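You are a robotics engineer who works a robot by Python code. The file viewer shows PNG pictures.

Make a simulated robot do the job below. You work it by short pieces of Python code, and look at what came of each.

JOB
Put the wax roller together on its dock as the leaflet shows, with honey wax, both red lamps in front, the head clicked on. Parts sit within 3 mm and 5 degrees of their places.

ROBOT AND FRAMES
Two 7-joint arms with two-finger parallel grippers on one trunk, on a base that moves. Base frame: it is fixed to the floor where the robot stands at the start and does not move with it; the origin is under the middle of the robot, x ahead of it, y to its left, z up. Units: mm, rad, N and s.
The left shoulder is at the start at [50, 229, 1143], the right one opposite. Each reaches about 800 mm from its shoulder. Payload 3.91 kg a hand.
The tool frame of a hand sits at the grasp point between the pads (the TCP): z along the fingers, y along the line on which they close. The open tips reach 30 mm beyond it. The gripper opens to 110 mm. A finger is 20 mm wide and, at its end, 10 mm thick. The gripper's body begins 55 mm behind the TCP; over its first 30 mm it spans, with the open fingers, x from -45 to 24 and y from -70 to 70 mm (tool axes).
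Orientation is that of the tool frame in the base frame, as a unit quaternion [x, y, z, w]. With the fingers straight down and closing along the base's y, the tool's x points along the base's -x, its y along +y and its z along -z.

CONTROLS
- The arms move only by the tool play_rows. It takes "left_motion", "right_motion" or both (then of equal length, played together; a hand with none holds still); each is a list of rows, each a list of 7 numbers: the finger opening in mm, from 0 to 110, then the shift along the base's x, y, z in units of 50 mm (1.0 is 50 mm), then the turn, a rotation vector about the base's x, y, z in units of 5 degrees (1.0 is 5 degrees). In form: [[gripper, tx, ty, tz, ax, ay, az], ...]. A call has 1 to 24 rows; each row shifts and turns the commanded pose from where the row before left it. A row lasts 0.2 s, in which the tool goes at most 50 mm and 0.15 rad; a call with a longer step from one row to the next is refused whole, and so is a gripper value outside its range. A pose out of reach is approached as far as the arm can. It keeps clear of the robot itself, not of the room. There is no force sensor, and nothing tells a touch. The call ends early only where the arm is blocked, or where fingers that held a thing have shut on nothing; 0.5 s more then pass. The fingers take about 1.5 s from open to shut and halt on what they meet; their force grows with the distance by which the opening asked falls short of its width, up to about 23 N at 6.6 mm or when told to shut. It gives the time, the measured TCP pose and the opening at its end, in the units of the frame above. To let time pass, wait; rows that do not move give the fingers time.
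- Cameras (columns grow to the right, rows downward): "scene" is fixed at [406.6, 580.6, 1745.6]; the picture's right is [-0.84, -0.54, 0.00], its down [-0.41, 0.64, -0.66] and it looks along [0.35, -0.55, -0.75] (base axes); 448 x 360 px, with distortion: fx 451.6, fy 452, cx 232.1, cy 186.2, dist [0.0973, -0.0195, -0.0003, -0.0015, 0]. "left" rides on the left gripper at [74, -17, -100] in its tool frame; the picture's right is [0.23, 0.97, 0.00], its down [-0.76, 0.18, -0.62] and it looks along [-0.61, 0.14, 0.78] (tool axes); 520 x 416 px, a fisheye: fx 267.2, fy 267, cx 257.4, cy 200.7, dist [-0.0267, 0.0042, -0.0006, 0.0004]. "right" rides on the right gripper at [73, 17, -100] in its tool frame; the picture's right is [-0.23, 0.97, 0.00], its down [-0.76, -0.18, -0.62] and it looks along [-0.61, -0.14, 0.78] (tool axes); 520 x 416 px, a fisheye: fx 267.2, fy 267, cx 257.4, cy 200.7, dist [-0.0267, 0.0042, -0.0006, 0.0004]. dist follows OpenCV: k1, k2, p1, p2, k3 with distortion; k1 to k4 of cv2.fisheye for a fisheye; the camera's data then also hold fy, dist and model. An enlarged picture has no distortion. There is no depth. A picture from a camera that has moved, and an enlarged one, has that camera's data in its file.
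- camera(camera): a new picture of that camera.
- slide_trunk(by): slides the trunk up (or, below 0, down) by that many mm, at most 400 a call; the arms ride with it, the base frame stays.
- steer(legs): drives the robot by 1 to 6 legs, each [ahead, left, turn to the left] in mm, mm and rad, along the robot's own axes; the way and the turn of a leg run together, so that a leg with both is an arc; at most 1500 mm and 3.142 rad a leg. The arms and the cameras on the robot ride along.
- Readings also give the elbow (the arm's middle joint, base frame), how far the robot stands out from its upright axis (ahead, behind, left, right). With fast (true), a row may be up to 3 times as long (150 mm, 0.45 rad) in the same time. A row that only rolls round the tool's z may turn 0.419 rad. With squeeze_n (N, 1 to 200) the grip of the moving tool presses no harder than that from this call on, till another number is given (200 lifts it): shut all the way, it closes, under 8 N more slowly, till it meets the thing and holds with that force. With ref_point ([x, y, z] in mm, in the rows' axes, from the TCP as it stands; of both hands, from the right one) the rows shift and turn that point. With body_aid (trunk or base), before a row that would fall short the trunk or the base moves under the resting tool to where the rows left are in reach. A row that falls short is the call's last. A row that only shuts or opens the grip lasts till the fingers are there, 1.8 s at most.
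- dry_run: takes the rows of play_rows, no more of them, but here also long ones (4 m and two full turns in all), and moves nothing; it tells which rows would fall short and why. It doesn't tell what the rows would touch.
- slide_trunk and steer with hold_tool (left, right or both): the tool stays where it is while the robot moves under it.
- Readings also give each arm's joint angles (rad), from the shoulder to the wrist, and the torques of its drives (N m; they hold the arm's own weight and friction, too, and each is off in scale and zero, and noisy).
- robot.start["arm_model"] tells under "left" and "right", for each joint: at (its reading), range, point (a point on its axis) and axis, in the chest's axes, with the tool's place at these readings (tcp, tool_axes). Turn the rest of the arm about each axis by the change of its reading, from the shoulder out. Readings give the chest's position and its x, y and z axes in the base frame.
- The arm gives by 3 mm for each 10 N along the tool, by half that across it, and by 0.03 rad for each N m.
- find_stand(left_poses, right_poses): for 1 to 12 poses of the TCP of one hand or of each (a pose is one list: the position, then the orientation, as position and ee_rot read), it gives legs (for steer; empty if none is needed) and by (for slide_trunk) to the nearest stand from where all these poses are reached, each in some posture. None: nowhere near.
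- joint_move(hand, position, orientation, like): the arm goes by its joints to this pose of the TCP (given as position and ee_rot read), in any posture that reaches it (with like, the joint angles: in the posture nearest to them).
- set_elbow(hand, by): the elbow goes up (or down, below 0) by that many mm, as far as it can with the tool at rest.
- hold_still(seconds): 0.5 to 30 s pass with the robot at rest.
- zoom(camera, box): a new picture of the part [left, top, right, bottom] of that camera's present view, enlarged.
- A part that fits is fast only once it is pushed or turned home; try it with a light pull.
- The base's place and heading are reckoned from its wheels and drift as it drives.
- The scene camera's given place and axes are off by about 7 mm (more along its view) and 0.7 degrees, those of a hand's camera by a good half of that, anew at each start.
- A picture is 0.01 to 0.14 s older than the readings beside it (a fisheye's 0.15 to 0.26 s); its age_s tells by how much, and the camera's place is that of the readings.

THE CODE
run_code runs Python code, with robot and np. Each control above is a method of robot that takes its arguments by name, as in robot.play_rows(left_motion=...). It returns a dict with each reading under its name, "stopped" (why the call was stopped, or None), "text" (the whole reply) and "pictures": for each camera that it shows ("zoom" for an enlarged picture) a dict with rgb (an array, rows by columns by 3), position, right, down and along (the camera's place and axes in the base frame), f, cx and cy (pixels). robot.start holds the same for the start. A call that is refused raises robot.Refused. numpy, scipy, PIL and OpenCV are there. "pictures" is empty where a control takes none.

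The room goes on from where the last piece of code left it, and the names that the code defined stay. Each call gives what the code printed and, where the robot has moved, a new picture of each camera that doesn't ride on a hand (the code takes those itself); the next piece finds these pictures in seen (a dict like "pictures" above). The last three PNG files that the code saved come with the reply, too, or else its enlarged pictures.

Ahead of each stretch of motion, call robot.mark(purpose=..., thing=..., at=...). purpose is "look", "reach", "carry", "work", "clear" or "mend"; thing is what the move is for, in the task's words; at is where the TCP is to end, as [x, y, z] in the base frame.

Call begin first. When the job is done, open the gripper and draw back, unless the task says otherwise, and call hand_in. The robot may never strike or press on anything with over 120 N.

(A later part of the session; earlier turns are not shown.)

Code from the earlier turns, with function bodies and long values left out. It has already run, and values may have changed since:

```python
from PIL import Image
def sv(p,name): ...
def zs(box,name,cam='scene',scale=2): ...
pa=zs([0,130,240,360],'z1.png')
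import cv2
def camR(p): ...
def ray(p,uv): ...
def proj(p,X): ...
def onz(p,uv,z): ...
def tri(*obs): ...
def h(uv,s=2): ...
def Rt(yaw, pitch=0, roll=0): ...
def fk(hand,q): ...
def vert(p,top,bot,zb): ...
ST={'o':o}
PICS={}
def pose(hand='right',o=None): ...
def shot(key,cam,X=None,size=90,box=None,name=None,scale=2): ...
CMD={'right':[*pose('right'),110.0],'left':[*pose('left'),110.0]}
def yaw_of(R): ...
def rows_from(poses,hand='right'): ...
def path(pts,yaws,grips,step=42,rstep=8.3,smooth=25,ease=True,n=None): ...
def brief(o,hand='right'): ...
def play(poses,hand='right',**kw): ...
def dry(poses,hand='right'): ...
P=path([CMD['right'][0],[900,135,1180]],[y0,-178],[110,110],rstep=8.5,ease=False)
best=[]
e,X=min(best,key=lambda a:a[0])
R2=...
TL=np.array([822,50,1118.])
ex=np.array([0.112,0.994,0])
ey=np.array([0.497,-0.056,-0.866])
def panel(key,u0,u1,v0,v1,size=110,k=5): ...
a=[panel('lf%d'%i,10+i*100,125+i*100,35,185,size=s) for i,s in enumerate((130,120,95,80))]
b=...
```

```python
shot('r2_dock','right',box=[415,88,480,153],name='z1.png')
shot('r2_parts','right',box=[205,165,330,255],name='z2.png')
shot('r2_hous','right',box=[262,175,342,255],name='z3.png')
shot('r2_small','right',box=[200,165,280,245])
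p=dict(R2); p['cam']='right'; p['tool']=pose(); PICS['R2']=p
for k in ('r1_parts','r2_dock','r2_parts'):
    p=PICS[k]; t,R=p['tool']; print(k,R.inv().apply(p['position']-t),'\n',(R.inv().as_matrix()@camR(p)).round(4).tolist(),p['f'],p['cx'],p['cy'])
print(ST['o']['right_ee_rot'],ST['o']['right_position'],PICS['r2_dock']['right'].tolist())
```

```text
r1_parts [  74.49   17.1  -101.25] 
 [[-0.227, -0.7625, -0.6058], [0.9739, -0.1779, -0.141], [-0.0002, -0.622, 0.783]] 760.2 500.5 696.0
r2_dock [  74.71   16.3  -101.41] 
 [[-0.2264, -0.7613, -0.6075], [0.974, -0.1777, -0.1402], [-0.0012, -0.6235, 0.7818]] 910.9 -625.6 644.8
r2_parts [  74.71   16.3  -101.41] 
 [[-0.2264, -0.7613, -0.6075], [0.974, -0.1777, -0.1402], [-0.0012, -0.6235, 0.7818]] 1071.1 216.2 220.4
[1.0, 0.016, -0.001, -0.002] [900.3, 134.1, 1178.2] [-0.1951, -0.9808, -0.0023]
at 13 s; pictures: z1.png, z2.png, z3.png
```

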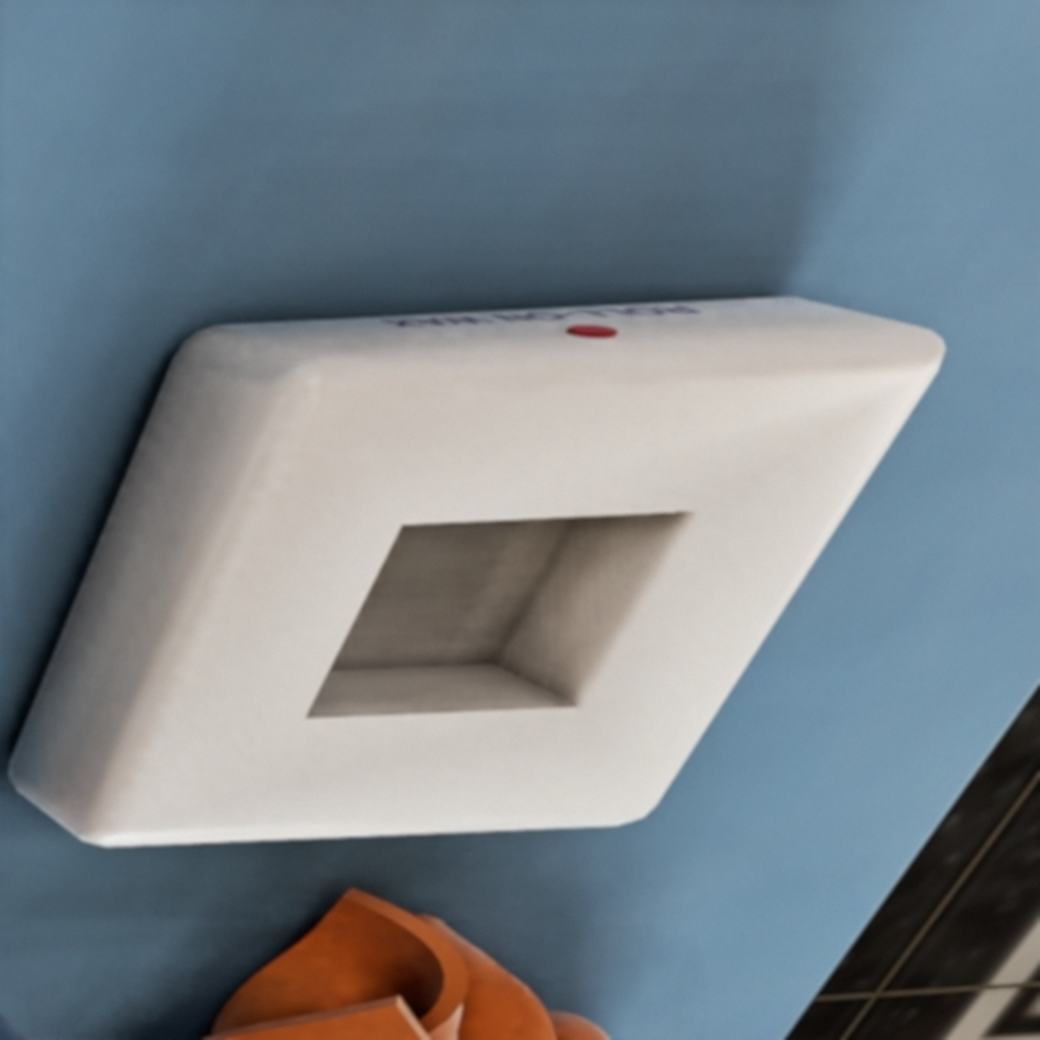

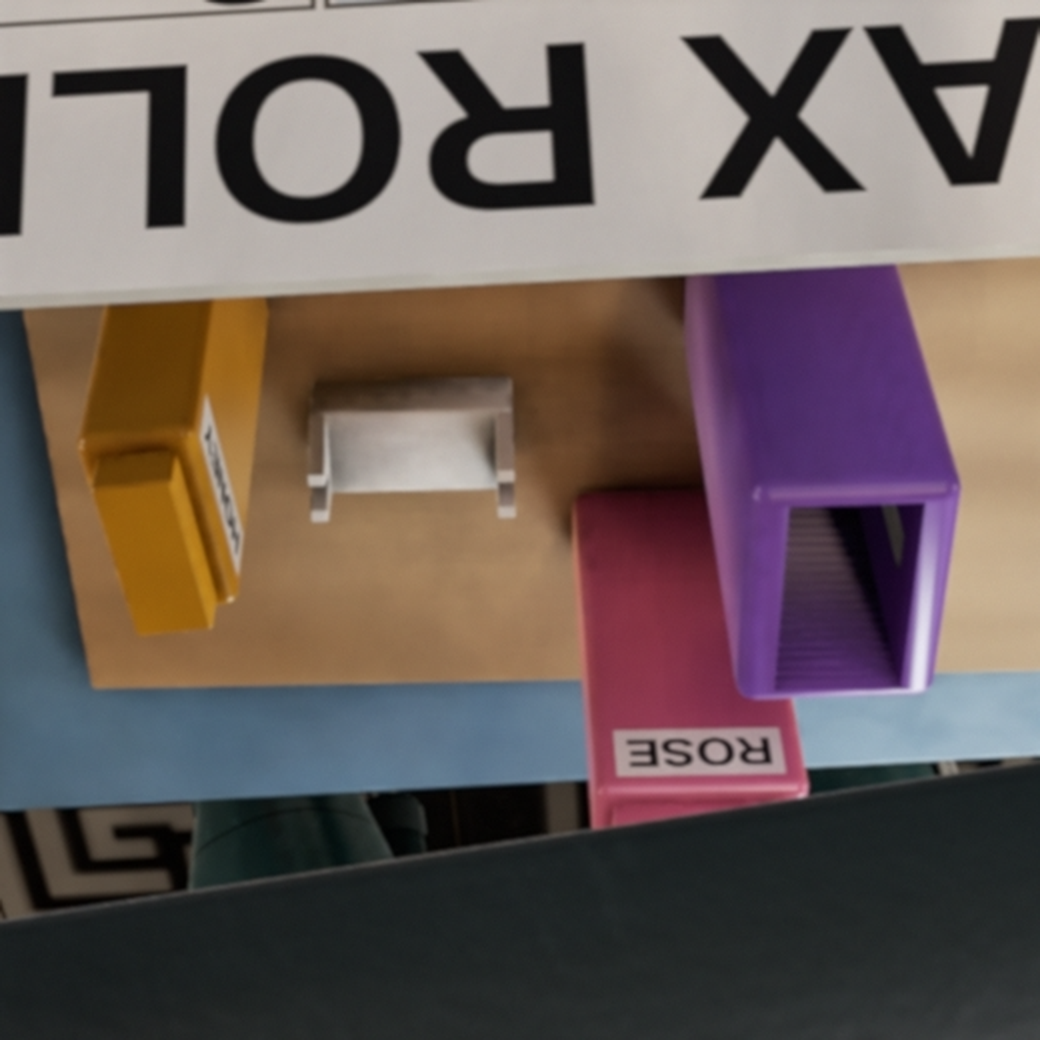

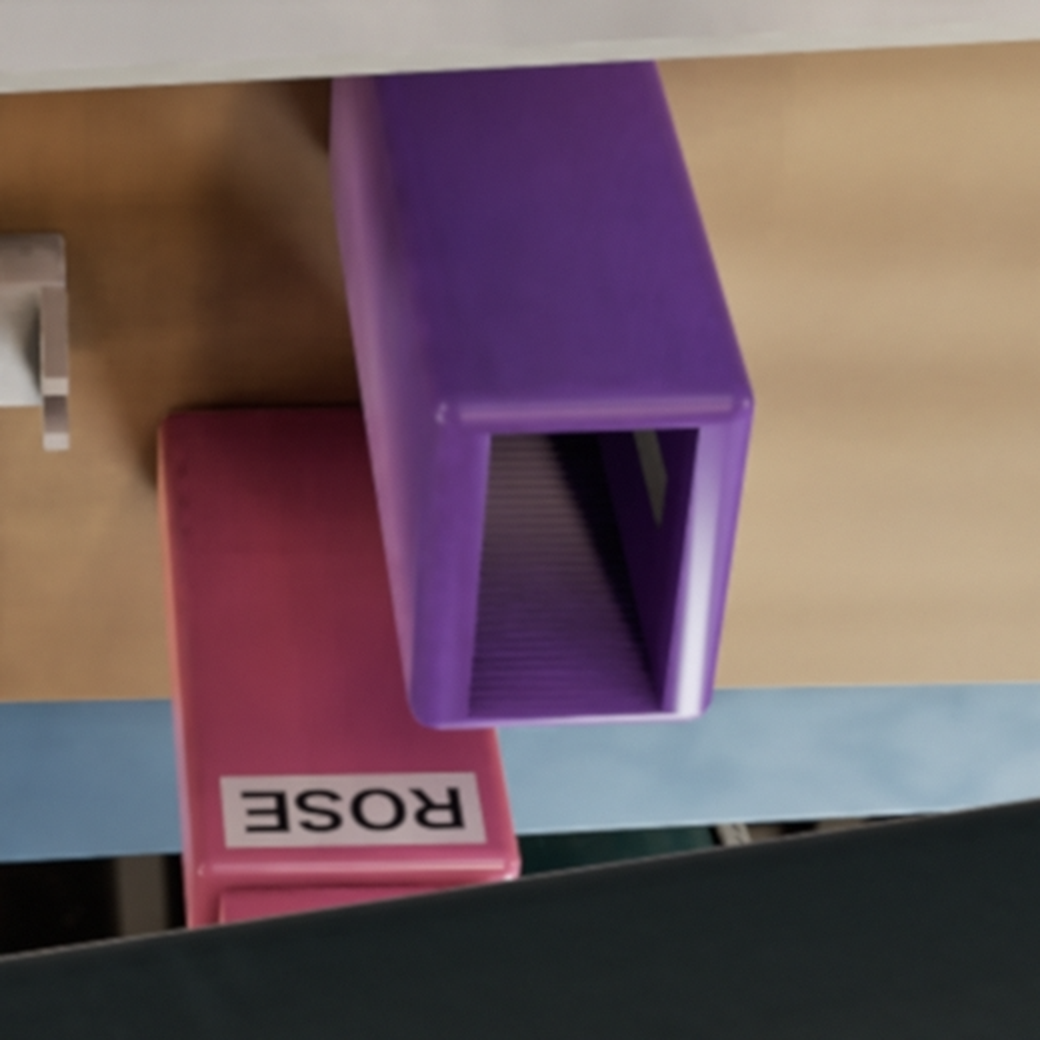

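```python
PAR={}; PRI={}
def par(n,v,sig=None):
    PAR[n]=np.array(v,float)
    if sig is not None: PRI[n]=(np.array(v,float),np.array(sig,float)*np.ones(len(v)))
par('cam_right',[0]*6,[3,3,4,.35,.35,.35]); par('cam_left',[0]*6,[3,3,4,.35,.35,.35]); par('cam_scene',[0]*6,[10,10,14,.8,.8,.8])
def vkey(k):
    p=PICS[k]
    if p['cam']=='scene': return None
    n='v_%s_%s'%(p['cam'],'_'.join('%.0f'%v for v in p['tool'][0]))+'_%.0f'%yaw_of(p['tool'][1])
    if n not in PAR: par(n,[0]*6,[.4,.4,.4,.1,.1,.1])
    return n
def rv(v): return cv2.Rodrigues(np.radians(np.array(v,float)))[0]
def campose(k,P=None):
    P=P or PAR; p=PICS[k]
    if 'Rm' not in p: p['Rm']=camR(p); p['vk']=vkey(k)
    c=P['cam_'+p['cam']]; R=p['Rm']; t=np.array(p['position'],float)
    if p['vk']:
        w=P.get(p['vk'],np.zeros(6)); t=t+w[:3]; R=rv(w[3:])@R
    return t+R@c[:3],R@rv(c[3:])
def cal(k):
    t,R=campose(k); p=dict(PICS[k]); p.update(position=t,right=R[:,0],down=R[:,1],along=R[:,2]); return p
def pj(k,X,P=None,cp=None):
    t,R=cp or campose(k,P); p=PICS[k]; c=(np.atleast_2d(X)-t)@R
    return c[:,:2]/c[:,2:]*p['f']+[p['cx'],p['cy']],c[:,2]
# a point: (pose name, rect name, sx, sy); rect = [size x, size y, z]; pose = [x,y,z,yaw(,tilt x,tilt y)]
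def Rof(o): return (rv([o[4],o[5],0]) if len(o)>4 else np.eye(3))@rv([0,0,o[3]])
def pt(s,P=None):
    P=P or PAR; o=P[s[0]]; d=P[s[1]]
    return o[:3]+Rof(o)@np.array([s[2]*d[0]/2,s[3]*d[1]/2,d[2]])
OBS={}
def addpts(k,o,rc,d,sig=0.35):
    for (sx,sy),uv in d.items(): OBS[(k,(o,rc,sx,sy))]=('p',np.array(h(uv)),sig)
def resid(P,keys,detail=False):
    out=[];cps={};pts={}
    def g(s):
        if s not in pts: pts[s]=pt(s,P)
        return pts[s]
    for key in keys:
        typ,m,sig=OBS[key]; k=key[0]
        if k not in cps: cps[k]=campose(k,P)
        if typ=='p':
            uv,z=pj(k,g(key[1]),cp=cps[k]); r=(uv[0]-m)*z[0]/PICS[k]['f']
        else:
            uv,z=pj(k,[g(key[1]),g(key[2])],cp=cps[k]); d=uv[1]-uv[0]; n=np.array([-d[1],d[0]])/np.linalg.norm(d)
            r=(m-uv[0])@n*z.mean()/PICS[k]['f']
        out.append(r if detail else r/sig)
    return out
def solve(names=None,keys=None,show=0.5,quiet=False):
    keys=keys or list(OBS)
    used=set()
    for key in keys:
        campose(key[0]); p=PICS[key[0]]; used|={'cam_'+p['cam']}|({p['vk']} if p['vk'] else set())
        for s in key[1:]: used|={s[0],s[1]}
    names=names or sorted(used); sz=[len(PAR[n]) for n in names]; ix=np.r_[0,np.cumsum(sz)]
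    def un(x):
        P=dict(PAR)
        for i,n in enumerate(names): P[n]=x[ix[i]:ix[i+1]]
        return P
    def f(x):
        P=un(x); r=np.concatenate(resid(P,keys)); r=np.sign(r)*np.sqrt(2*4*(np.sqrt(1+r*r/4)-1))
        return np.concatenate([r]+[(P[n]-PRI[n][0])/PRI[n][1] for n in names if n in PRI])
    x=np.concatenate([PAR[n] for n in names])
    for it in range(6):
        r0=f(x); J=np.column_stack([(f(x+1e-3*e)-r0)/1e-3 for e in np.eye(len(x))])
        dx=-np.linalg.solve(J.T@J+1e-6*np.eye(len(x)),J.T@r0); x=x+dx
        if abs(dx).max()<0.01: break
    PAR.update(un(x)); sd=np.sqrt(np.diag(np.linalg.inv(J.T@J+1e-6*np.eye(len(x)))))
    print('chi2',round(float((f(x)**2).sum()),1),'n',2*len(keys))
    for i,n in enumerate(names):
        if not quiet or (quiet is not True and n in quiet): print(' ',n,PAR[n],'+-',sd[ix[i]:ix[i+1]])
    for key,r in zip(keys,resid(PAR,keys,True)):
        if abs(r).max()>show: print('   res',key,r)
par('dock',[765,-225,876,-7],[50,50,50,20]); par('pocket',[41,58,0],[5,5,.001])
par('hous',[664,91,966,-97],[50,50,50,20]); par('bore',[26,48,0],[5,5,.001])   # part x = its front
par('honey',[690,224,956,-91],[50,50,50,20]); par('neck',[18,40,0],[5,5,.001])
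addpts('s_dock','dock','pocket',{(-1,1):(455,408),(-1,-1):(583,287),(1,-1):(458,218),(1,1):(330,336)})
addpts('r1_dock','dock','pocket',{(-1,-1):(414,503),(-1,1):(639,570),(1,1):(672,693),(1,-1):(459,636)})
addpts('r2_dock','dock','pocket',{(1,1):(403,525),(1,-1):(693,511),(-1,-1):(578,706),(-1,1):(306,718)})
w2p=lambda d:{(-sy,sx):v for (sx,sy),v in d.items()}
addpts('s_hous','hous','bore',w2p({(1,1):(272,202),(1,-1):(349,126),(-1,-1):(537,251),(-1,1):(460,330)}))
addpts('r1_parts','hous','bore',w2p({(-1,-1):(265,612),(-1,1):(376,650),(1,1):(360,846),(1,-1):(258,813)}))
addpts('r2_hous','hous','bore',w2p({(1,1):(490,433),(1,-1):(699,429),(-1,-1):(663,711),(-1,1):(469,716)}))
addpts('s_honey','honey','neck',w2p({(1,1):(205,198),(1,-1):(261,131),(-1,-1):(455,249),(-1,1):(398,319)}),.5)
addpts('r1_parts','honey','neck',w2p({(-1,-1):(837,829),(-1,1):(892,843),(1,1):(864,992),(1,-1):(807,977)}),.5)
addpts('r2_parts','honey','neck',w2p({(1,1):(93,488),(1,-1):(170,484),(-1,-1):(212,629),(-1,1):(138,635)}),.5)
solve()
```

```text
chi2 146.1 n 72
  bore [25.05 48.85  0.  ] +- [0.35 0.53 0.  ]
  cam_right [ 3.76  1.28  3.78 -0.61  0.07 -0.22] +- [1.43 2.53 3.15 0.24 0.19 0.24]
  cam_scene [-7.98 -9.7  -5.68 -0.05 -0.12 -0.13] +- [4.27 3.82 7.41 0.17 0.27 0.33]
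  dock [ 771.94 -215.46  891.12   -7.61] +- [2.29 5.27 6.15 0.35]
  honey [699.85 226.48 964.41 -92.79] +- [1.11 0.7  5.19 0.54]
  hous [675.69  93.33 976.63 -97.7 ] +- [1.33 1.6  5.09 0.39]
  neck [15.36 40.3   0.  ] +- [0.36 0.53 0.  ]
  pocket [40.42 56.98  0.  ] +- [0.51 0.73 0.  ]
  v_right_607_246_1266_25 [ 0.01  0.03 -0.02  0.02 -0.03 -0.12] +- [0.4  0.4  0.39 0.1  0.1  0.09]
  v_right_900_134_1178_-178 [-0.03 -0.03  0.01  0.02  0.01  0.14] +- [0.4  0.4  0.39 0.1  0.1  0.09]
   res ('r1_dock', ('dock', 'pocket', -1, -1)) [2.36 0.04]
   res ('r1_dock', ('dock', 'pocket', -1, 1)) [ 1.71 -0.11]
   res ('r1_dock', ('dock', 'pocket', 1, 1)) [2.37 0.65]
   res ('r1_dock', ('dock', 'pocket', 1, -1)) [ 3.2  -0.25]
   res ('s_honey', ('honey', 'neck', 1, -1)) [0.34 1.17]
   res ('s_honey', ('honey', 'neck', -1, -1)) [0.36 0.98]
   res ('r1_parts', ('honey', 'neck', 1, -1)) [-0.68  1.73]
   res ('r1_parts', ('honey', 'neck', -1, -1)) [-0.01  1.89]
   res ('r1_parts', ('honey', 'neck', -1, 1)) [-0.41 -0.56]
   res ('r2_parts', ('honey', 'neck', 1, 1)) [ 0.1  -0.62]
at 13 s; pictures: none, as the robot has not moved
```

```python
YAW={'right':-178.0}
def go(wps,hand='right',check=True,kw={},**k):
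    """wps: list of (xyz,yaw,grip)"""
    pts=[CMD[hand][0]]+[w[0] for w in wps]; ys=[YAW[hand]]+[w[1] for w in wps]; gs=[CMD[hand][2]]+[w[2] for w in wps]
    P=path(pts,ys,gs,**k); print(len(P),'rows')
    if check=='only': dry(P,hand); return
    o=play(P,hand,**kw); YAW[hand]=ys[-1] if not o['stopped'] else ys[-1]+(yaw_of(pose(hand)[1])-ys[-1]+180)%360-180
    return o
W=[([770,110,1180],-183,95),([676,93,1085],-187.7,75)]
go(W,check='only')
robot.mark(purpose='reach',thing='purple heater body of the wax roller',at=[676,93,960])
go(W)
shot('r3_hous','right',X=[676,93,940],size=120,name='z1.png')
shot('r3_small','right',X=[680,200,890],size=130,name='z2.png')
shot('r3_dock','right',X=PAR['dock'][:3],size=70,name='z3.png')
```

```text
8 rows
every row is in reach
8 rows
t 15.4 pos [ 674.2   90.9 1084.5] err [-1.8 -2.1 -0.5] roterr(deg) [-0.24 -0.1  -0.1 ] open 74.6 stop None
   q [2.147, 1.112, -2.117, 2.04, -1.365, 1.445, 1.414] tau [5.21, -2.07, 5.56, -1.87, -0.23, 0.08, 0.09] elbow [570.9, -190.1, 1306.3] chest [194.8, 188.6, 1233.5]
at 15 s; pictures: scene, z1.png, z2.png, z3.png
```

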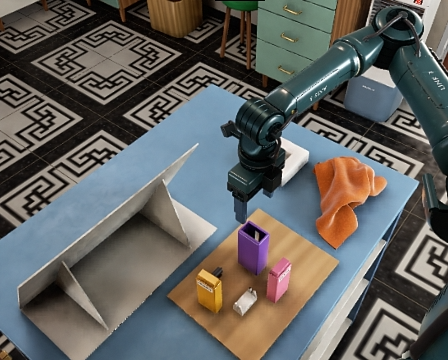

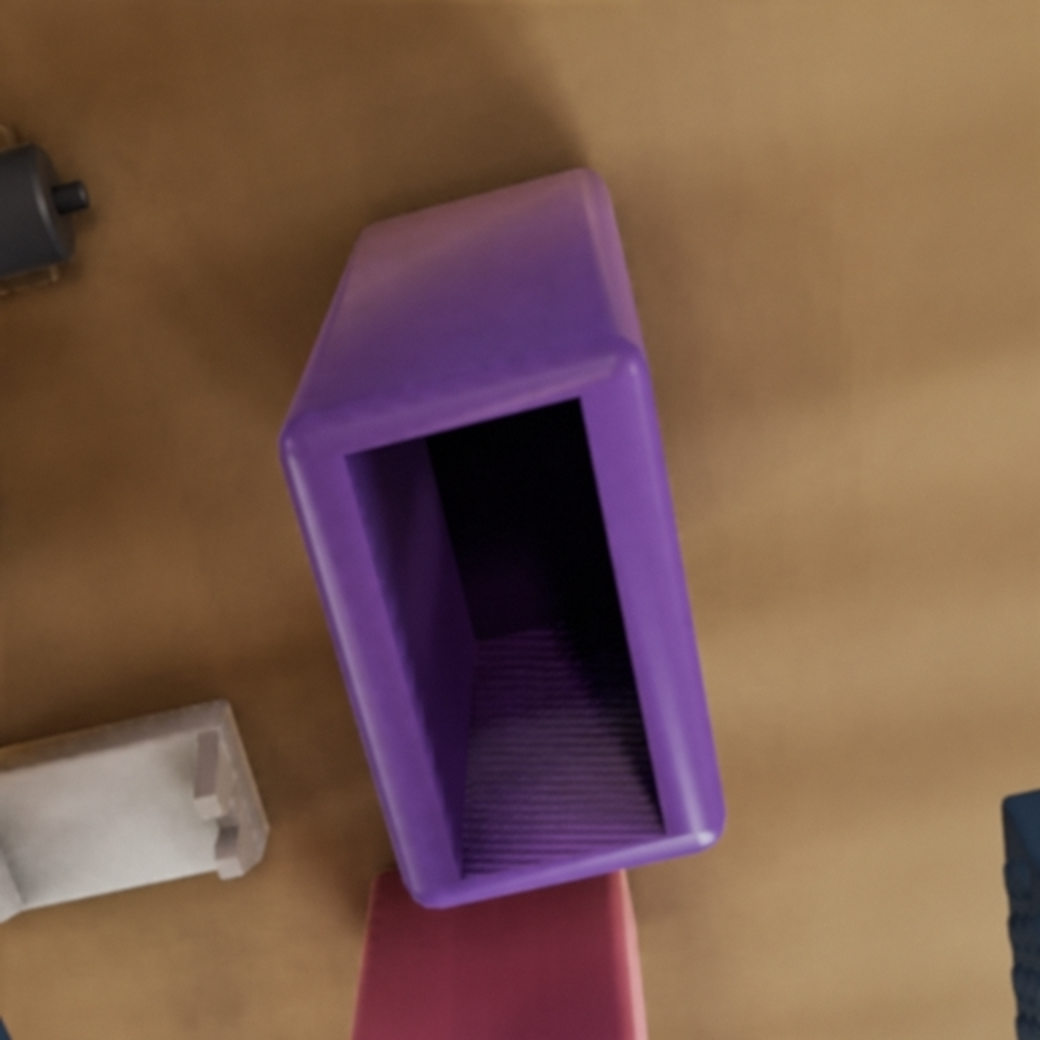

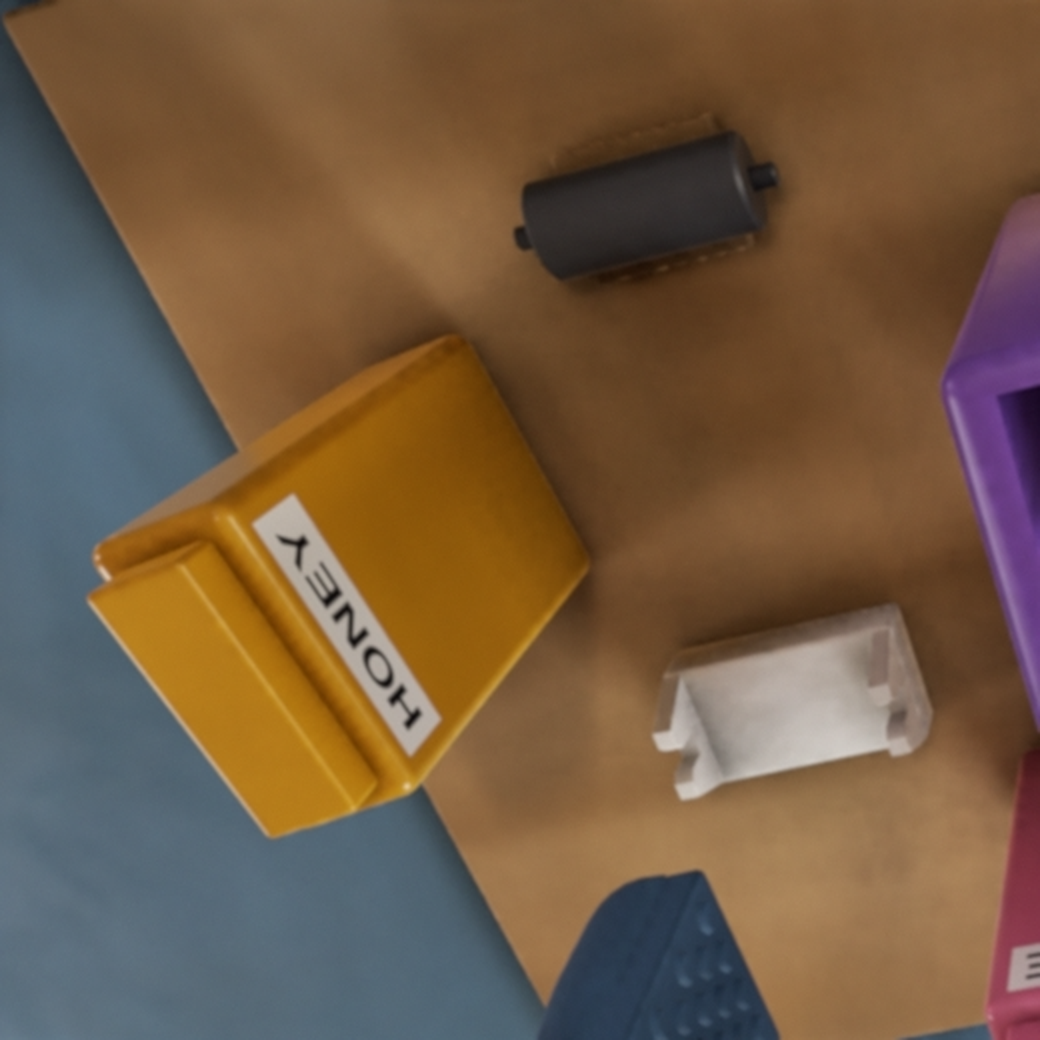

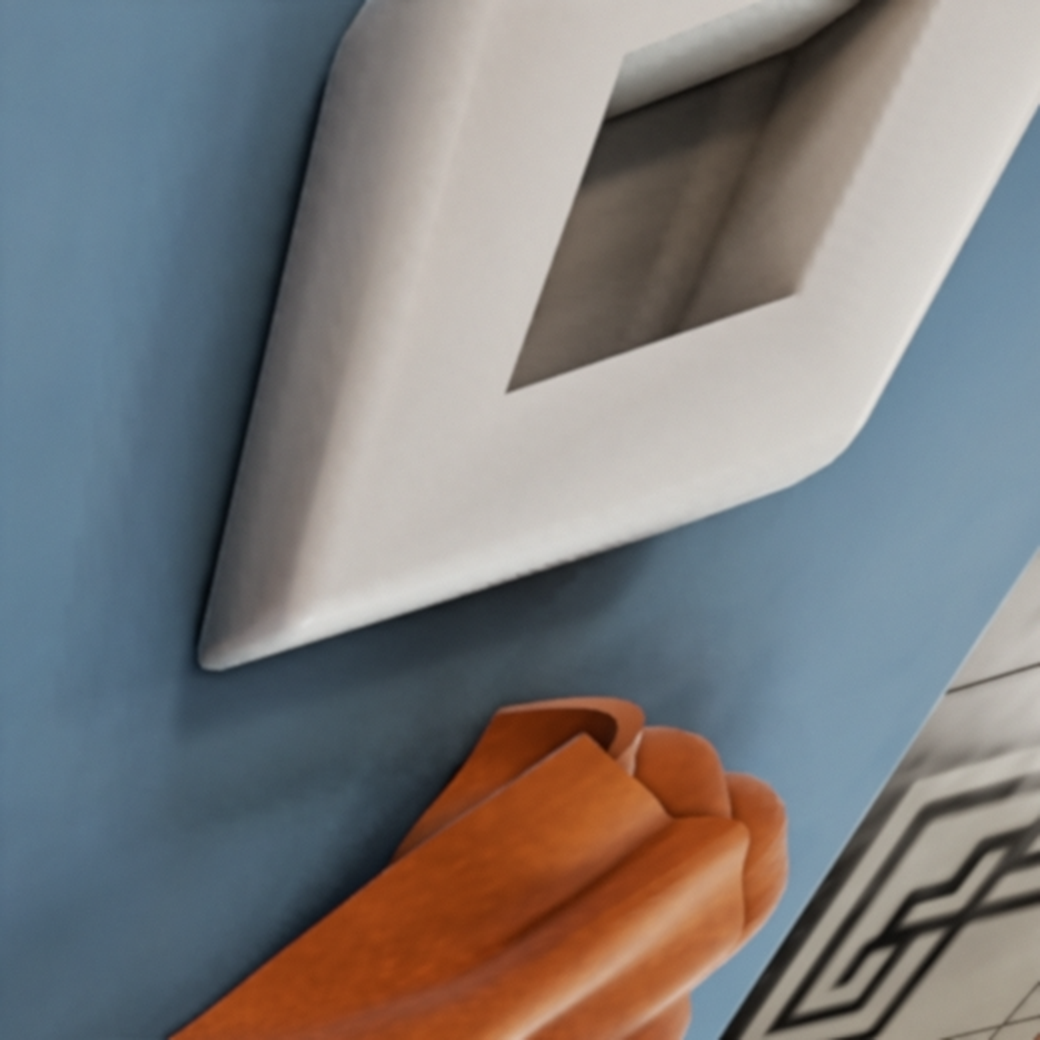

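```python
c=robot.camera(camera='right'); print(c.keys(), c['text'])
for k in ('r3_hous','r3_dock'):
    p=PICS[k]; t,R=p['tool']; print(k,R.inv().apply(p['position']-t),(R.inv().as_matrix()@camR(p)).round(4).tolist())
print(c['pictures']['right']['position'],PICS['r3_hous']['position'])
for cn in ('right','left','scene'):
    par('cam_'+cn,[0]*9,list(PRI['cam_'+cn][1])+[0.5,1.0,1.0])   # + f error in %, cx, cy error in px
def intr(k,P=None):
    P=P or PAR; p=PICS[k]; c=P['cam_'+p['cam']]; f0=451.6 if p['cam']=='scene' else 267.2
    return p['f']*(1+c[6]/100),p['cx']+c[7]*p['f']/f0,p['cy']+c[8]*p['f']/f0
def pj(k,X,P=None,cp=None):
    t,R=cp or campose(k,P); f,cx,cy=intr(k,P); c=(np.atleast_2d(X)-t)@R
    return c[:,:2]/c[:,2:]*f+[cx,cy],c[:,2]
def cal(k):
    t,R=campose(k); f,cx,cy=intr(k); p=dict(PICS[k]); p.update(position=t,right=R[:,0],down=R[:,1],along=R[:,2],f=f,cx=cx,cy=cy); return p
addpts('r3_hous','hous','bore',w2p({(1,1):(344,456),(1,-1):(580,397),(-1,-1):(666,833),(-1,1):(461,879)}),.25)
addpts('r3_small','honey','neck',w2p({(1,1):(87,599),(1,-1):(182,563),(-1,-1):(358,808),(-1,1):(271,839)}),.4)
addpts('r3_dock','dock','pocket',{(1,1):(624,54),(-1,-1):(800,292),(-1,1):(505,394)})
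addpts('r1_parts','honey','neck',w2p({(-1,-1):(833,828),(-1,1):(892,843),(1,1):(864,992),(1,-1):(805,977)}),1.)
solve()
```

```text
dict_keys(['stopped', 'text', 'taken', 'pictures']) taken
r3_hous [  74.33   16.69 -101.27] [[-0.2262, -0.7626, -0.606], [0.9741, -0.1737, -0.1449], [0.0053, -0.6231, 0.7821]]
r3_dock [  74.33   16.69 -101.27] [[-0.2262, -0.7626, -0.606], [0.9741, -0.1737, -0.1449], [0.0053, -0.6231, 0.7821]]
[ 745.4   64.7 1186. ] [ 745.4   64.7 1186. ]
Traceback (most recent call last):
  File "code19", line 19, in <module>
    solve()
    ~~~~~^^
  File "code17", line 52, in solve
    campose(key[0]); p=PICS[key[0]]; used|={'cam_'+p['cam']}|({p['vk']} if p['vk'] else set())
    ~~~~~~~^^^^^^^^
  File "code17", line 19, in campose
    return t+R@c[:3],R@rv(c[3:])
                       ~~^^^^^^^
  File "code17", line 12, in rv
    def rv(v): return cv2.Rodrigues(np.radians(np.array(v,float)))[0]
                      ~~~~~~~~~~~~~^^^^^^^^^^^^^^^^^^^^^^^^^^^^^^^
cv2.error: OpenCV(4.12.0) /io/opencv/modules/calib3d/src/calibration_base.cpp:131: error: (-2:Unspecified error) in function 'void cv::Rodrigues(cv::InputArray, cv::OutputArray, cv::OutputArray)'
> Input matrix must be 1x3 or 3x1 for a rotation vector, or 3x3 for a rotation matrix:
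>     '((srcSz == Size(3, 1) || srcSz == Size(1, 3)) && srccn == 1) || (srcSz == Size(1, 1) && srccn == 3) || (srcSz == Size(3, 3) && srccn == 1)'
> where
>     'srcSz' is [1 x 6]
at 15 s; pictures: none, as the robot has not moved
```

```python
def campose(k,P=None):
    P=P or PAR; p=PICS[k]
    if 'Rm' not in p: p['Rm']=camR(p); p['vk']=vkey(k)
    c=P['cam_'+p['cam']]; R=p['Rm']; t=np.array(p['position'],float)
    if p['vk']:
        w=P.get(p['vk'],np.zeros(6)); t=t+w[:3]; R=rv(w[3:])@R
    return t+R@c[:3],R@rv(c[3:6])
solve()
```

```text
chi2 427.1 n 94
  bore [25.36 49.25  0.  ] +- [0.2  0.29 0.  ]
  cam_right [ 2.33 -0.08  2.22 -0.42  0.38 -0.62  0.    0.    0.  ] +- [0.77 2.2  2.77 0.13 0.14 0.16 0.5  1.   1.  ]
  cam_scene [ -3.39 -10.97  -9.63  -0.16  -0.27  -0.15   0.     0.     0.  ] +- [5.01 4.48 5.04 0.23 0.28 0.34 0.5  1.   1.  ]
  dock [ 776.17 -220.62  885.6    -6.96] +- [1.57 1.63 3.61 0.29]
  honey [699.11 225.79 961.76 -91.86] +- [0.57 0.54 3.5  0.45]
  hous [675.63  90.81 972.99 -97.18] +- [0.67 0.59 3.48 0.27]
  neck [15.79 39.9   0.  ] +- [0.3  0.33 0.  ]
  pocket [40.83 57.65  0.  ] +- [0.25 0.35 0.  ]
  v_right_607_246_1266_25 [-0.02  0.03  0.17 -0.   -0.05 -0.1 ] +- [0.4  0.4  0.39 0.1  0.1  0.08]
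  v_right_674_91_1084_172 [ 0.18  0.23 -0.18 -0.14 -0.07 -0.12] +- [0.39 0.38 0.38 0.08 0.09 0.07]
  v_right_900_134_1178_-178 [-0.16 -0.26 -0.01  0.12  0.08  0.27] +- [0.39 0.39 0.38 0.08 0.09 0.08]
   res ('s_dock', ('dock', 'pocket', -1, 1)) [-3.2  -1.94]
   res ('s_dock', ('dock', 'pocket', -1, -1)) [-3.59 -1.75]
   res ('s_dock', ('dock', 'pocket', 1, -1)) [-3.41 -1.51]
   res ('s_dock', ('dock', 'pocket', 1, 1)) [-3.33 -1.78]
   res ('r1_dock', ('dock', 'pocket', -1, -1)) [3.31 0.57]
   res ('r1_dock', ('dock', 'pocket', -1, 1)) [2.44 0.29]
   res ('r1_dock', ('dock', 'pocket', 1, 1)) [3.09 1.01]
   res ('r1_dock', ('dock', 'pocket', 1, -1)) [4.13 0.22]
   res ('s_hous', ('hous', 'bore', -1, 1)) [-1.14 -0.89]
   res ('s_hous', ('hous', 'bore', 1, 1)) [-1.21 -0.87]
   res ('s_hous', ('hous', 'bore', 1, -1)) [-1.3  -0.97]
   res ('s_hous', ('hous', 'bore', -1, -1)) [-1.06 -0.91]
   res ('s_honey', ('honey', 'neck', -1, 1)) [-0.98  0.13]
   res ('s_honey', ('honey', 'neck', 1, 1)) [-0.69 -0.16]
   res ('s_honey', ('honey', 'neck', 1, -1)) [-0.7   0.31]
   res ('s_honey', ('honey', 'neck', -1, -1)) [-0.68  0.48]
   res ('r1_parts', ('honey', 'neck', 1, -1)) [-0.02  3.31]
   res ('r1_parts', ('honey', 'neck', -1, -1)) [-0.09  3.17]
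   res ('r1_parts', ('honey', 'neck', 1, 1)) [0.89 0.74]
   res ('r2_parts', ('honey', 'neck', -1, 1)) [-0.49  0.7 ]
at 15 s; pictures: none, as the robot has not moved
```

```python
def intr(k,P=None):
    P=P or PAR; p=PICS[k]; c=P['cam_'+p['cam']]; f0=451.6 if p['cam']=='scene' else 267.2
    return p['f']*(1+c[6]/100),p['cx']+c[7]*p['f']/f0,p['cy']+c[8]*p['f']/f0
def pj(k,X,P=None,cp=None):
    t,R=cp or campose(k,P); f,cx,cy=intr(k,P); c=(np.atleast_2d(X)-t)@R
    return c[:,:2]/c[:,2:]*f+[cx,cy],c[:,2]
def cal(k):
    t,R=campose(k); f,cx,cy=intr(k); p=dict(PICS[k]); p.update(position=t,right=R[:,0],down=R[:,1],along=R[:,2],f=f,cx=cx,cy=cy); return p
solve()
for k in PICS: print(k,PICS[k]['f'],PICS[k]['cx'],PICS[k]['cy'],PICS[k]['position'],PICS[k]['along'].tolist(),PICS[k]['age_s'])
```

```text
chi2 68.9 n 94
  bore [25.34 49.23  0.  ] +- [0.18 0.26 0.  ]
  cam_right [ 1.52  0.47  2.66 -0.37  0.44 -0.42  0.    0.    0.  ] +- [0.74 2.18 2.75 0.12 0.13 0.16 0.5  1.   1.  ]
  cam_scene [ -3.33  -7.43 -11.02   0.07  -0.36  -0.25   0.     0.     0.  ] +- [3.62 3.47 4.28 0.16 0.22 0.27 0.5  1.   1.  ]
  dock [ 774.8  -221.34  885.69   -7.21] +- [1.54 1.59 3.59 0.24]
  honey [699.23 226.06 961.67 -91.97] +- [0.55 0.53 3.48 0.43]
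  hous [675.28  91.38 973.02 -97.32] +- [0.65 0.57 3.46 0.26]
  neck [15.75 39.82  0.  ] +- [0.29 0.31 0.  ]
  pocket [40.85 58.04  0.  ] +- [0.2  0.27 0.  ]
  v_right_607_246_1266_25 [-0.01  0.02  0.17  0.01 -0.04 -0.06] +- [0.4  0.4  0.39 0.1  0.1  0.08]
  v_right_674_91_1084_172 [ 0.17  0.21 -0.18 -0.12 -0.05 -0.18] +- [0.39 0.38 0.38 0.08 0.09 0.07]
  v_right_900_134_1178_-178 [-0.16 -0.23 -0.01  0.12  0.07  0.29] +- [0.39 0.39 0.38 0.08 0.08 0.08]
   res ('r1_dock', ('dock', 'pocket', 1, 1)) [0.25 0.85]
   res ('r1_parts', ('honey', 'neck', 1, -1)) [-0.07  3.43]
   res ('r1_parts', ('honey', 'neck', -1, -1)) [-0.17  3.28]
   res ('r1_parts', ('honey', 'neck', 1, 1)) [0.82 0.82]
   res ('r2_parts', ('honey', 'neck', -1, 1)) [-0.42  0.74]
s_hous 2327.0 90.6 -122.7 [ 406.6  580.6 1745.6] [0.3538, -0.5541, -0.7535] 0.101
s_honey 2735.3 308.8 -433.2 [ 406.6  580.6 1745.6] [0.3538, -0.5541, -0.7535] 0.101
s_head 3295.0 115.3 -644.7 [ 406.6  580.6 1745.6] [0.3538, -0.5541, -0.7535] 0.101
s_dock 2316.2 -21.1 313.0 [ 406.6  580.6 1745.6] [0.3538, -0.5541, -0.7535] 0.101
s_all 456.7 231.1 185.0 [ 406.6  580.6 1745.6] [0.3538, -0.5541, -0.7535] 0.101
s_leaf 711.6 360.5 88.2 [ 406.6  580.6 1745.6] [0.3538, -0.5541, -0.7535] 0.101
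r1_parts 760.2 500.5 696.0 [ 532.3  230.  1366.7] [0.6107, 0.1258, -0.7818] 0.19
r1_dock 740.8 1071.4 608.3 [ 532.3  230.  1366.7] [0.6107, 0.1258, -0.7818] 0.19
l1_parts 253.0 542.4 542.4 [ 329.9  435.9 1294.2] [0.4925, 0.3833, -0.7813] 0.207
r1_hous 1339.5 841.7 918.8 [ 532.3  230.  1366.7] [0.6107, 0.1258, -0.7818] 0.19
r1_small 1285.3 460.2 838.2 [ 532.3  230.  1366.7] [0.6107, 0.1258, -0.7818] 0.19
l1_leaf 560.1 914.7 281.8 [ 329.9  435.9 1294.2] [0.4925, 0.3833, -0.7813] 0.207
lf0 854.4 153.8 605.9 [ 975.7  119.8 1279.4] [-0.6134, 0.1238, -0.7801] 0.177
lf1 896.8 549.8 596.4 [ 975.7  119.8 1279.4] [-0.6134, 0.1238, -0.7801] 0.177
lf2 840.7 857.4 550.9 [ 975.7  119.8 1279.4] [-0.6134, 0.1238, -0.7801] 0.177
lf3 695.6 1018.4 479.6 [ 975.7  119.8 1279.4] [-0.6134, 0.1238, -0.7801] 0.177
lg0 1068.9 176.0 1060.2 [ 975.7  119.8 1279.4] [-0.6134, 0.1238, -0.7801] 0.177
lg1 759.1 566.9 829.2 [ 975.7  119.8 1279.4] [-0.6134, 0.1238, -0.7801] 0.177
lg2 599.6 808.5 702.0 [ 975.7  119.8 1279.4] [-0.6134, 0.1238, -0.7801] 0.177
lh0 1061.3 133.6 1154.2 [ 975.7  119.8 1279.4] [-0.6134, 0.1238, -0.7801] 0.177
lh1 632.5 980.5 547.7 [ 975.7  119.8 1279.4] [-0.6134, 0.1238, -0.7801] 0.177
lh2 1030.0 637.4 1103.7 [ 975.7  119.8 1279.4] [-0.6134, 0.1238, -0.7801] 0.177
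lh3 568.4 818.3 744.1 [ 975.7  119.8 1279.4] [-0.6134, 0.1238, -0.7801] 0.177
r2_dock 910.9 -625.6 644.8 [ 975.7  119.8 1279.4] [-0.6134, 0.1238, -0.7801] 0.177
r2_parts 1071.1 216.2 220.4 [ 975.7  119.8 1279.4] [-0.6134, 0.1238, -0.7801] 0.177
r2_hous 1644.4 -28.8 165.9 [ 975.7  119.8 1279.4] [-0.6134, 0.1238, -0.7801] 0.177
r2_small 1692.3 374.0 231.6 [ 975.7  119.8 1279.4] [-0.6134, 0.1238, -0.7801] 0.177
R2 267.2 257.4 200.7 [ 975.7  119.8 1279.4] [-0.6134, 0.1238, -0.7801] 0.177
r3_hous 935.3 265.8 660.0 [ 745.4   64.7 1186. ] [-0.5794, 0.2226, -0.7841] 0.167
r3_small 795.4 577.8 565.4 [ 745.4   64.7 1186. ] [-0.5794, 0.2226, -0.7841] 0.167
r3_dock 347.7 -225.8 745.4 [ 745.4   64.7 1186. ] [-0.5794, 0.2226, -0.7841] 0.167
at 15 s; pictures: none, as the robot has not moved
```

```python
print(solve.__globals__ is globals(), resid.__globals__['pj'] is pj)
src='''
from scipy.ndimage import map_coordinates, gaussian_filter1d
def resid(P,keys,detail=False):
    out=[];cps={};pts={}
    def g(s):
        if s not in pts: pts[s]=pt(s,P)
        return pts[s]
    for key in keys:
        typ,m,sig=OBS[key]; k=key[0]
        if k not in cps: cps[k]=campose(k,P)
        if typ=='p':
            uv,z=pj(k,g(key[1]),P,cps[k]); r=(uv[0]-m)*z[0]/PICS[k]['f']
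        else:
            uv,z=pj(k,[g(key[1]),g(key[2])],P,cps[k]); d=uv[1]-uv[0]; n=np.array([-d[1],d[0]])/np.linalg.norm(d)
            r=(m-uv[0])@n*z.mean()/PICS[k]['f']
        out.append(r if detail else r/sig)
    return out
def solve(names=None,keys=None,show=0.5,quiet=False):
    keys=keys or list(OBS)
    used=set()
    for key in keys:
        campose(key[0]); p=PICS[key[0]]; used|={'cam_'+p['cam']}|({p['vk']} if p['vk'] else set())
        for s in key[1:]: used|={s[0],s[1]}
    names=names or sorted(used); sz=[len(PAR[n]) for n in names]; ix=np.r_[0,np.cumsum(sz)]
    dep={n:[] for n in names}
    for j,key in enumerate(keys):
        p=PICS[key[0]]
        for n in {'cam_'+p['cam'],p['vk']}|{s[i] for s in key[1:] for i in (0,1)}:
            if n in dep: dep[n].append(j)
    N=ix[-1]
    for it in range(12):
        r0=np.array(resid(PAR,keys)); J=np.zeros((len(keys),2,N))
        for i,n in enumerate(names):
            if not dep[n]: continue
            kk=[keys[j] for j in dep[n]]
            for c in range(sz[i]):
                P=dict(PAR); v=PAR[n].copy(); v[c]+=1e-3; P[n]=v
                J[dep[n],:,ix[i]+c]=(np.array(resid(P,kk))-r0[dep[n]])/1e-3
        r0=r0.ravel(); J=J.reshape(-1,N); w=np.ones_like(r0) if it==0 else 1/np.sqrt(1+r0**2/4)
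        H=J.T@(J*w[:,None])+1e-6*np.eye(N); b=J.T@(w*r0)
        for i,n in enumerate(names):
            if n in PRI:
                s=slice(ix[i],ix[i+1]); H[s,s]+=np.diag(PRI[n][1]**-2.); b[s]+=(PAR[n]-PRI[n][0])/PRI[n][1]**2
        dx=-np.linalg.solve(H,b)
        for i,n in enumerate(names): PAR[n]=PAR[n]+dx[ix[i]:ix[i+1]]
        if it and abs(dx).max()<0.02: break
    sd=np.sqrt(np.diag(np.linalg.inv(H)))
    print('chi2',round(float((w*r0**2).sum()),1),'n',2*len(keys),'it',it)
    for i,n in enumerate(names):
        if not quiet or (quiet is not True and n in quiet): print(' ',n,PAR[n],'+-',sd[ix[i]:ix[i+1]])
    for key,r in zip(keys,resid(PAR,keys,True)):
        if abs(r).max()>show: print('   res',key,r)
def edge_px(k,A,B,rng=1.0,t0=.12,t1=.88,n=10):
    """find the picture edge near the 3D segment A-B; two points on it"""
    p=PICS[k]; uv,z=pj(k,[A,B]); s=p['f']/z.mean(); d=uv[1]-uv[0]; L=np.linalg.norm(d); e=d/L; nr=np.array([-e[1],e[0]])
    if 'g' not in p: p['g']=np.sqrt(p['rgb'].astype(np.float32)+4)
    Rr=max(rng*s,2.0); offs=np.arange(-Rr-3,Rr+3.01,0.25); T=[];O=[];G=[]
    H_,W_=p['g'].shape[:2]
    for i in range(n):
        ts=t0+(t1-t0)*(i+np.linspace(0,1,7))/n
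        Q=uv[0]+ts[:,None,None]*d+offs[None,:,None]*nr
        if Q[...,0].min()<0 or Q[...,1].min()<0 or Q[...,0].max()>W_-1 or Q[...,1].max()>H_-1: continue
        pr=np.stack([map_coordinates(p['g'][...,c],[Q[...,1],Q[...,0]],order=1).mean(0) for c in range(3)],1)
        g=np.linalg.norm(gaussian_filter1d(pr,2.5,axis=0,order=1),axis=1); g[abs(offs)>Rr]=0; j=g.argmax()
        if g[j-1]==0 or g[j+1]==0: continue
        T.append(ts.mean()); O.append(offs[j]+0.25*0.5*(g[j-1]-g[j+1])/(g[j-1]-2*g[j]+g[j+1])); G.append(g[j])
    if len(T)<4: return None
    T=np.array(T);O=np.array(O);w=np.ones(len(T))
    for _ in range(8): c=np.polyfit(T,O,1,w=w); r=O-np.polyval(c,T); w=1/(1+(r/0.4)**2)
    tt=np.array([T.min(),T.max()])
    return uv[0]+tt[:,None]*d+np.polyval(c,tt)[:,None]*nr, np.median(abs(r))/s, np.polyval(c,tt)/s, s, np.mean(G)
SIDE={'+x':((1,-1),(1,1)),'-x':((-1,1),(-1,-1)),'+y':((1,1),(-1,1)),'-y':((-1,-1),(1,-1))}
def addedges(k,o,rc,sides='+x -x +y -y',rng=1.0,sig=None,verbose=True,**kw):
    for key in [q for q in OBS if q[0]==k and len(q)==2 and q[1][:2]==(o,rc)]: OBS[key]=OBS[key][:2]+(3.0,)
    out=[]
    for sd in sides.split():
        a,b=[(o,rc)+c for c in SIDE[sd]]; e=edge_px(k,pt(a),pt(b),rng,**kw)
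        if e is None or e[1]*e[3]>0.6: OBS.pop((k,a,b),None); out.append(sd+':none'); continue
        OBS[(k,a,b)]=('e',e[0],sig or 0.08+0.4/e[3]+e[1]); out.append('%s:%s'%(sd,e[2]))
    if verbose: print(k,rc,' '.join(out))
def overlay(k,items,name,scale=2,crop=None):
    im=cv2.resize(PICS[k]['rgb'],None,fx=scale,fy=scale,interpolation=cv2.INTER_CUBIC)
    cols=[(0,255,0),(255,0,0),(0,255,255),(255,255,0),(255,0,255),(255,255,255)]
    for i,it in enumerate(items):
        X=[pt(it+c) for c in ((1,1),(1,-1),(-1,-1),(-1,1))] if isinstance(it,tuple) else it
        uv=(pj(k,X)[0]+.5)*scale-.5
        cv2.polylines(im,[np.round(uv*16).astype(np.int32)],True,cols[i%6],1,cv2.LINE_AA,4)
    if crop: im=im[crop[1]:crop[3],crop[0]:crop[2]]
    if name: Image.fromarray(im).save(name)
    return im
'''
exec(src,globals())
for cn in ('right','left','scene'): PRI['cam_'+cn][1][6:]=[0.15,0.3,0.3]
addpts('r1_parts','honey','neck',w2p({(-1,-1):(837,829),(-1,1):(892,843),(1,1):(864,992),(1,-1):(807,977)}),3.)
solve(quiet=True,show=1)
for k in ('s_dock','r1_dock','r2_dock','r3_dock'): addedges(k,'dock','pocket',rng=1.5)
for k in ('s_hous','r1_hous','r2_hous','r3_hous'): addedges(k,'hous','bore')
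for k in ('s_honey','r3_small'): addedges(k,'honey','neck')
addedges('r2_small','honey','neck','-x -y')
solve()
overlay('r3_hous',[('hous','bore')],'z1.png'); overlay('r1_small',[('honey','neck')],'z2.png'); overlay('s_dock',[('dock','pocket')],'z3.png')
```

```text
True True
chi2 27.8 n 94 it 3
   res ('r1_parts', ('honey', 'neck', 1, -1)) [-1.24  3.82]
   res ('r1_parts', ('honey', 'neck', -1, -1)) [-0.34  3.94]
   res ('r1_parts', ('honey', 'neck', 1, 1)) [0.13 1.4 ]
s_dock pocket +x:[0.45 0.37] -x:[ 0.04 -0.1 ] +y:[0.36 0.28] -y:none
r1_dock pocket +x:[ 0.13 -0.02] -x:[-0.06 -0.19] +y:[-0.03 -0.16] -y:[-1.07 -0.79]
r2_dock pocket +x:[-0.29  0.05] -x:[-0.1   0.19] +y:[-0.07  0.14] -y:[-0.77 -0.73]
r3_dock pocket +x:none -x:[-0.19 -0.12] +y:[0.03 0.22] -y:[-0.48 -0.41]
s_hous bore +x:[0.2  0.06] -x:[-0.  -0.1] +y:[0.51 0.49] -y:[-0.13 -0.15]
r1_hous bore +x:[ 0.05 -0.12] -x:[-0.12 -0.34] +y:[0.16 0.2 ] -y:[-0.14 -0.21]
r2_hous bore +x:[-0.35 -0.07] -x:[0.   0.33] +y:[-0.2  -0.16] -y:[0.5  0.38]
r3_hous bore +x:[-0.06 -0.04] -x:[-0.02 -0.58] +y:[-0.06  0.07] -y:none
s_honey neck +x:[0.29 0.09] -x:[0.32 0.13] +y:[0.39 0.28] -y:[0.19 0.17]
r3_small neck +x:[0.12 0.07] -x:[ 0.89 -0.16] +y:[0.71 0.65] -y:[0.27 0.59]
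r2_small neck -x:[-0.36 -0.22] -y:[-0.51 -0.46]
chi2 35.9 n 172 it 2
  bore [25.14 49.34  0.  ] +- [0.13 0.22 0.  ]
  cam_right [ 1.03  0.55  2.45 -0.38  0.48 -0.45 -0.02 -0.14 -0.11] +- [0.76 2.19 2.75 0.13 0.13 0.16 0.15 0.29 0.29]
  cam_scene [-1.6  -5.87 -9.21  0.19 -0.45 -0.08  0.   -0.    0.01] +- [3.5  3.18 4.16 0.14 0.22 0.27 0.15 0.3  0.3 ]
  dock [ 775.18 -220.53  886.59   -7.3 ] +- [1.57 1.67 3.61 0.28]
  honey [699.69 225.61 962.61 -91.86] +- [0.54 0.53 3.47 0.35]
  hous [675.48  91.47 974.32 -97.27] +- [0.66 0.57 3.45 0.25]
  neck [15.9  40.25  0.  ] +- [0.17 0.22 0.  ]
  pocket [40.91 57.34  0.  ] +- [0.23 0.32 0.  ]
  v_right_607_246_1266_25 [-0.02  0.02  0.14  0.   -0.04 -0.07] +- [0.4  0.4  0.39 0.1  0.1  0.08]
  v_right_674_91_1084_172 [ 0.16  0.24 -0.22 -0.17 -0.07 -0.2 ] +- [0.39 0.38 0.38 0.08 0.09 0.07]
  v_right_900_134_1178_-178 [-0.15 -0.26  0.07  0.14  0.09  0.32] +- [0.39 0.39 0.38 0.08 0.08 0.08]
   res ('s_dock', ('dock', 'pocket', -1, 1)) [-0.57 -0.12]
   res ('s_dock', ('dock', 'pocket', -1, -1)) [-0.78  0.49]
   res ('s_dock', ('dock', 'pocket', 1, -1)) [-0.57  0.7 ]
   res ('s_dock', ('dock', 'pocket', 1, 1)) [-0.66 -0.  ]
   res ('r1_dock', ('dock', 'pocket', -1, -1)) [0.53 0.1 ]
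   res ('r1_dock', ('dock', 'pocket', 1, 1)) [0.31 1.02]
   res ('r1_dock', ('dock', 'pocket', 1, -1)) [1.12 0.  ]
   res ('r2_dock', ('dock', 'pocket', 1, -1)) [-0.7  0. ]
   res ('r2_dock', ('dock', 'pocket', -1, -1)) [-0.95 -0.05]
   res ('s_honey', ('honey', 'neck', -1, 1)) [-0.57 -0.  ]
   res ('r1_parts', ('honey', 'neck', 1, -1)) [-1.59  3.32]
   res ('r1_parts', ('honey', 'neck', -1, -1)) [-0.47  3.45]
   res ('r1_parts', ('honey', 'neck', -1, 1)) [-0.53  0.8 ]
   res ('r1_parts', ('honey', 'neck', 1, 1)) [-0.24  1.41]
   res ('r2_parts', ('honey', 'neck', 1, 1)) [ 0.17 -0.86]
   res ('r2_parts', ('honey', 'neck', 1, -1)) [ 0.54 -0.21]
   res ('r3_small', ('honey', 'neck', -1, 1)) [-0.11 -0.65]
   res ('r3_small', ('honey', 'neck', 1, 1)) [-0.28 -0.69]
   res ('r3_dock', ('dock', 'pocket', 1, 1)) [ 0.66 -0.47]
   res ('r3_dock', ('dock', 'pocket', -1, -1)) [-0.93  0.26]
   res ('r3_hous', ('hous', 'bore', -1, 1), ('hous', 'bore', -1, -1)) [-0.06 -0.6 ]
   res ('r3_small', ('honey', 'neck', -1, 1), ('honey', 'neck', -1, -1)) [ 0.77 -0.23]
at 15 s; pictures: z1.png, z2.png, z3.png
```

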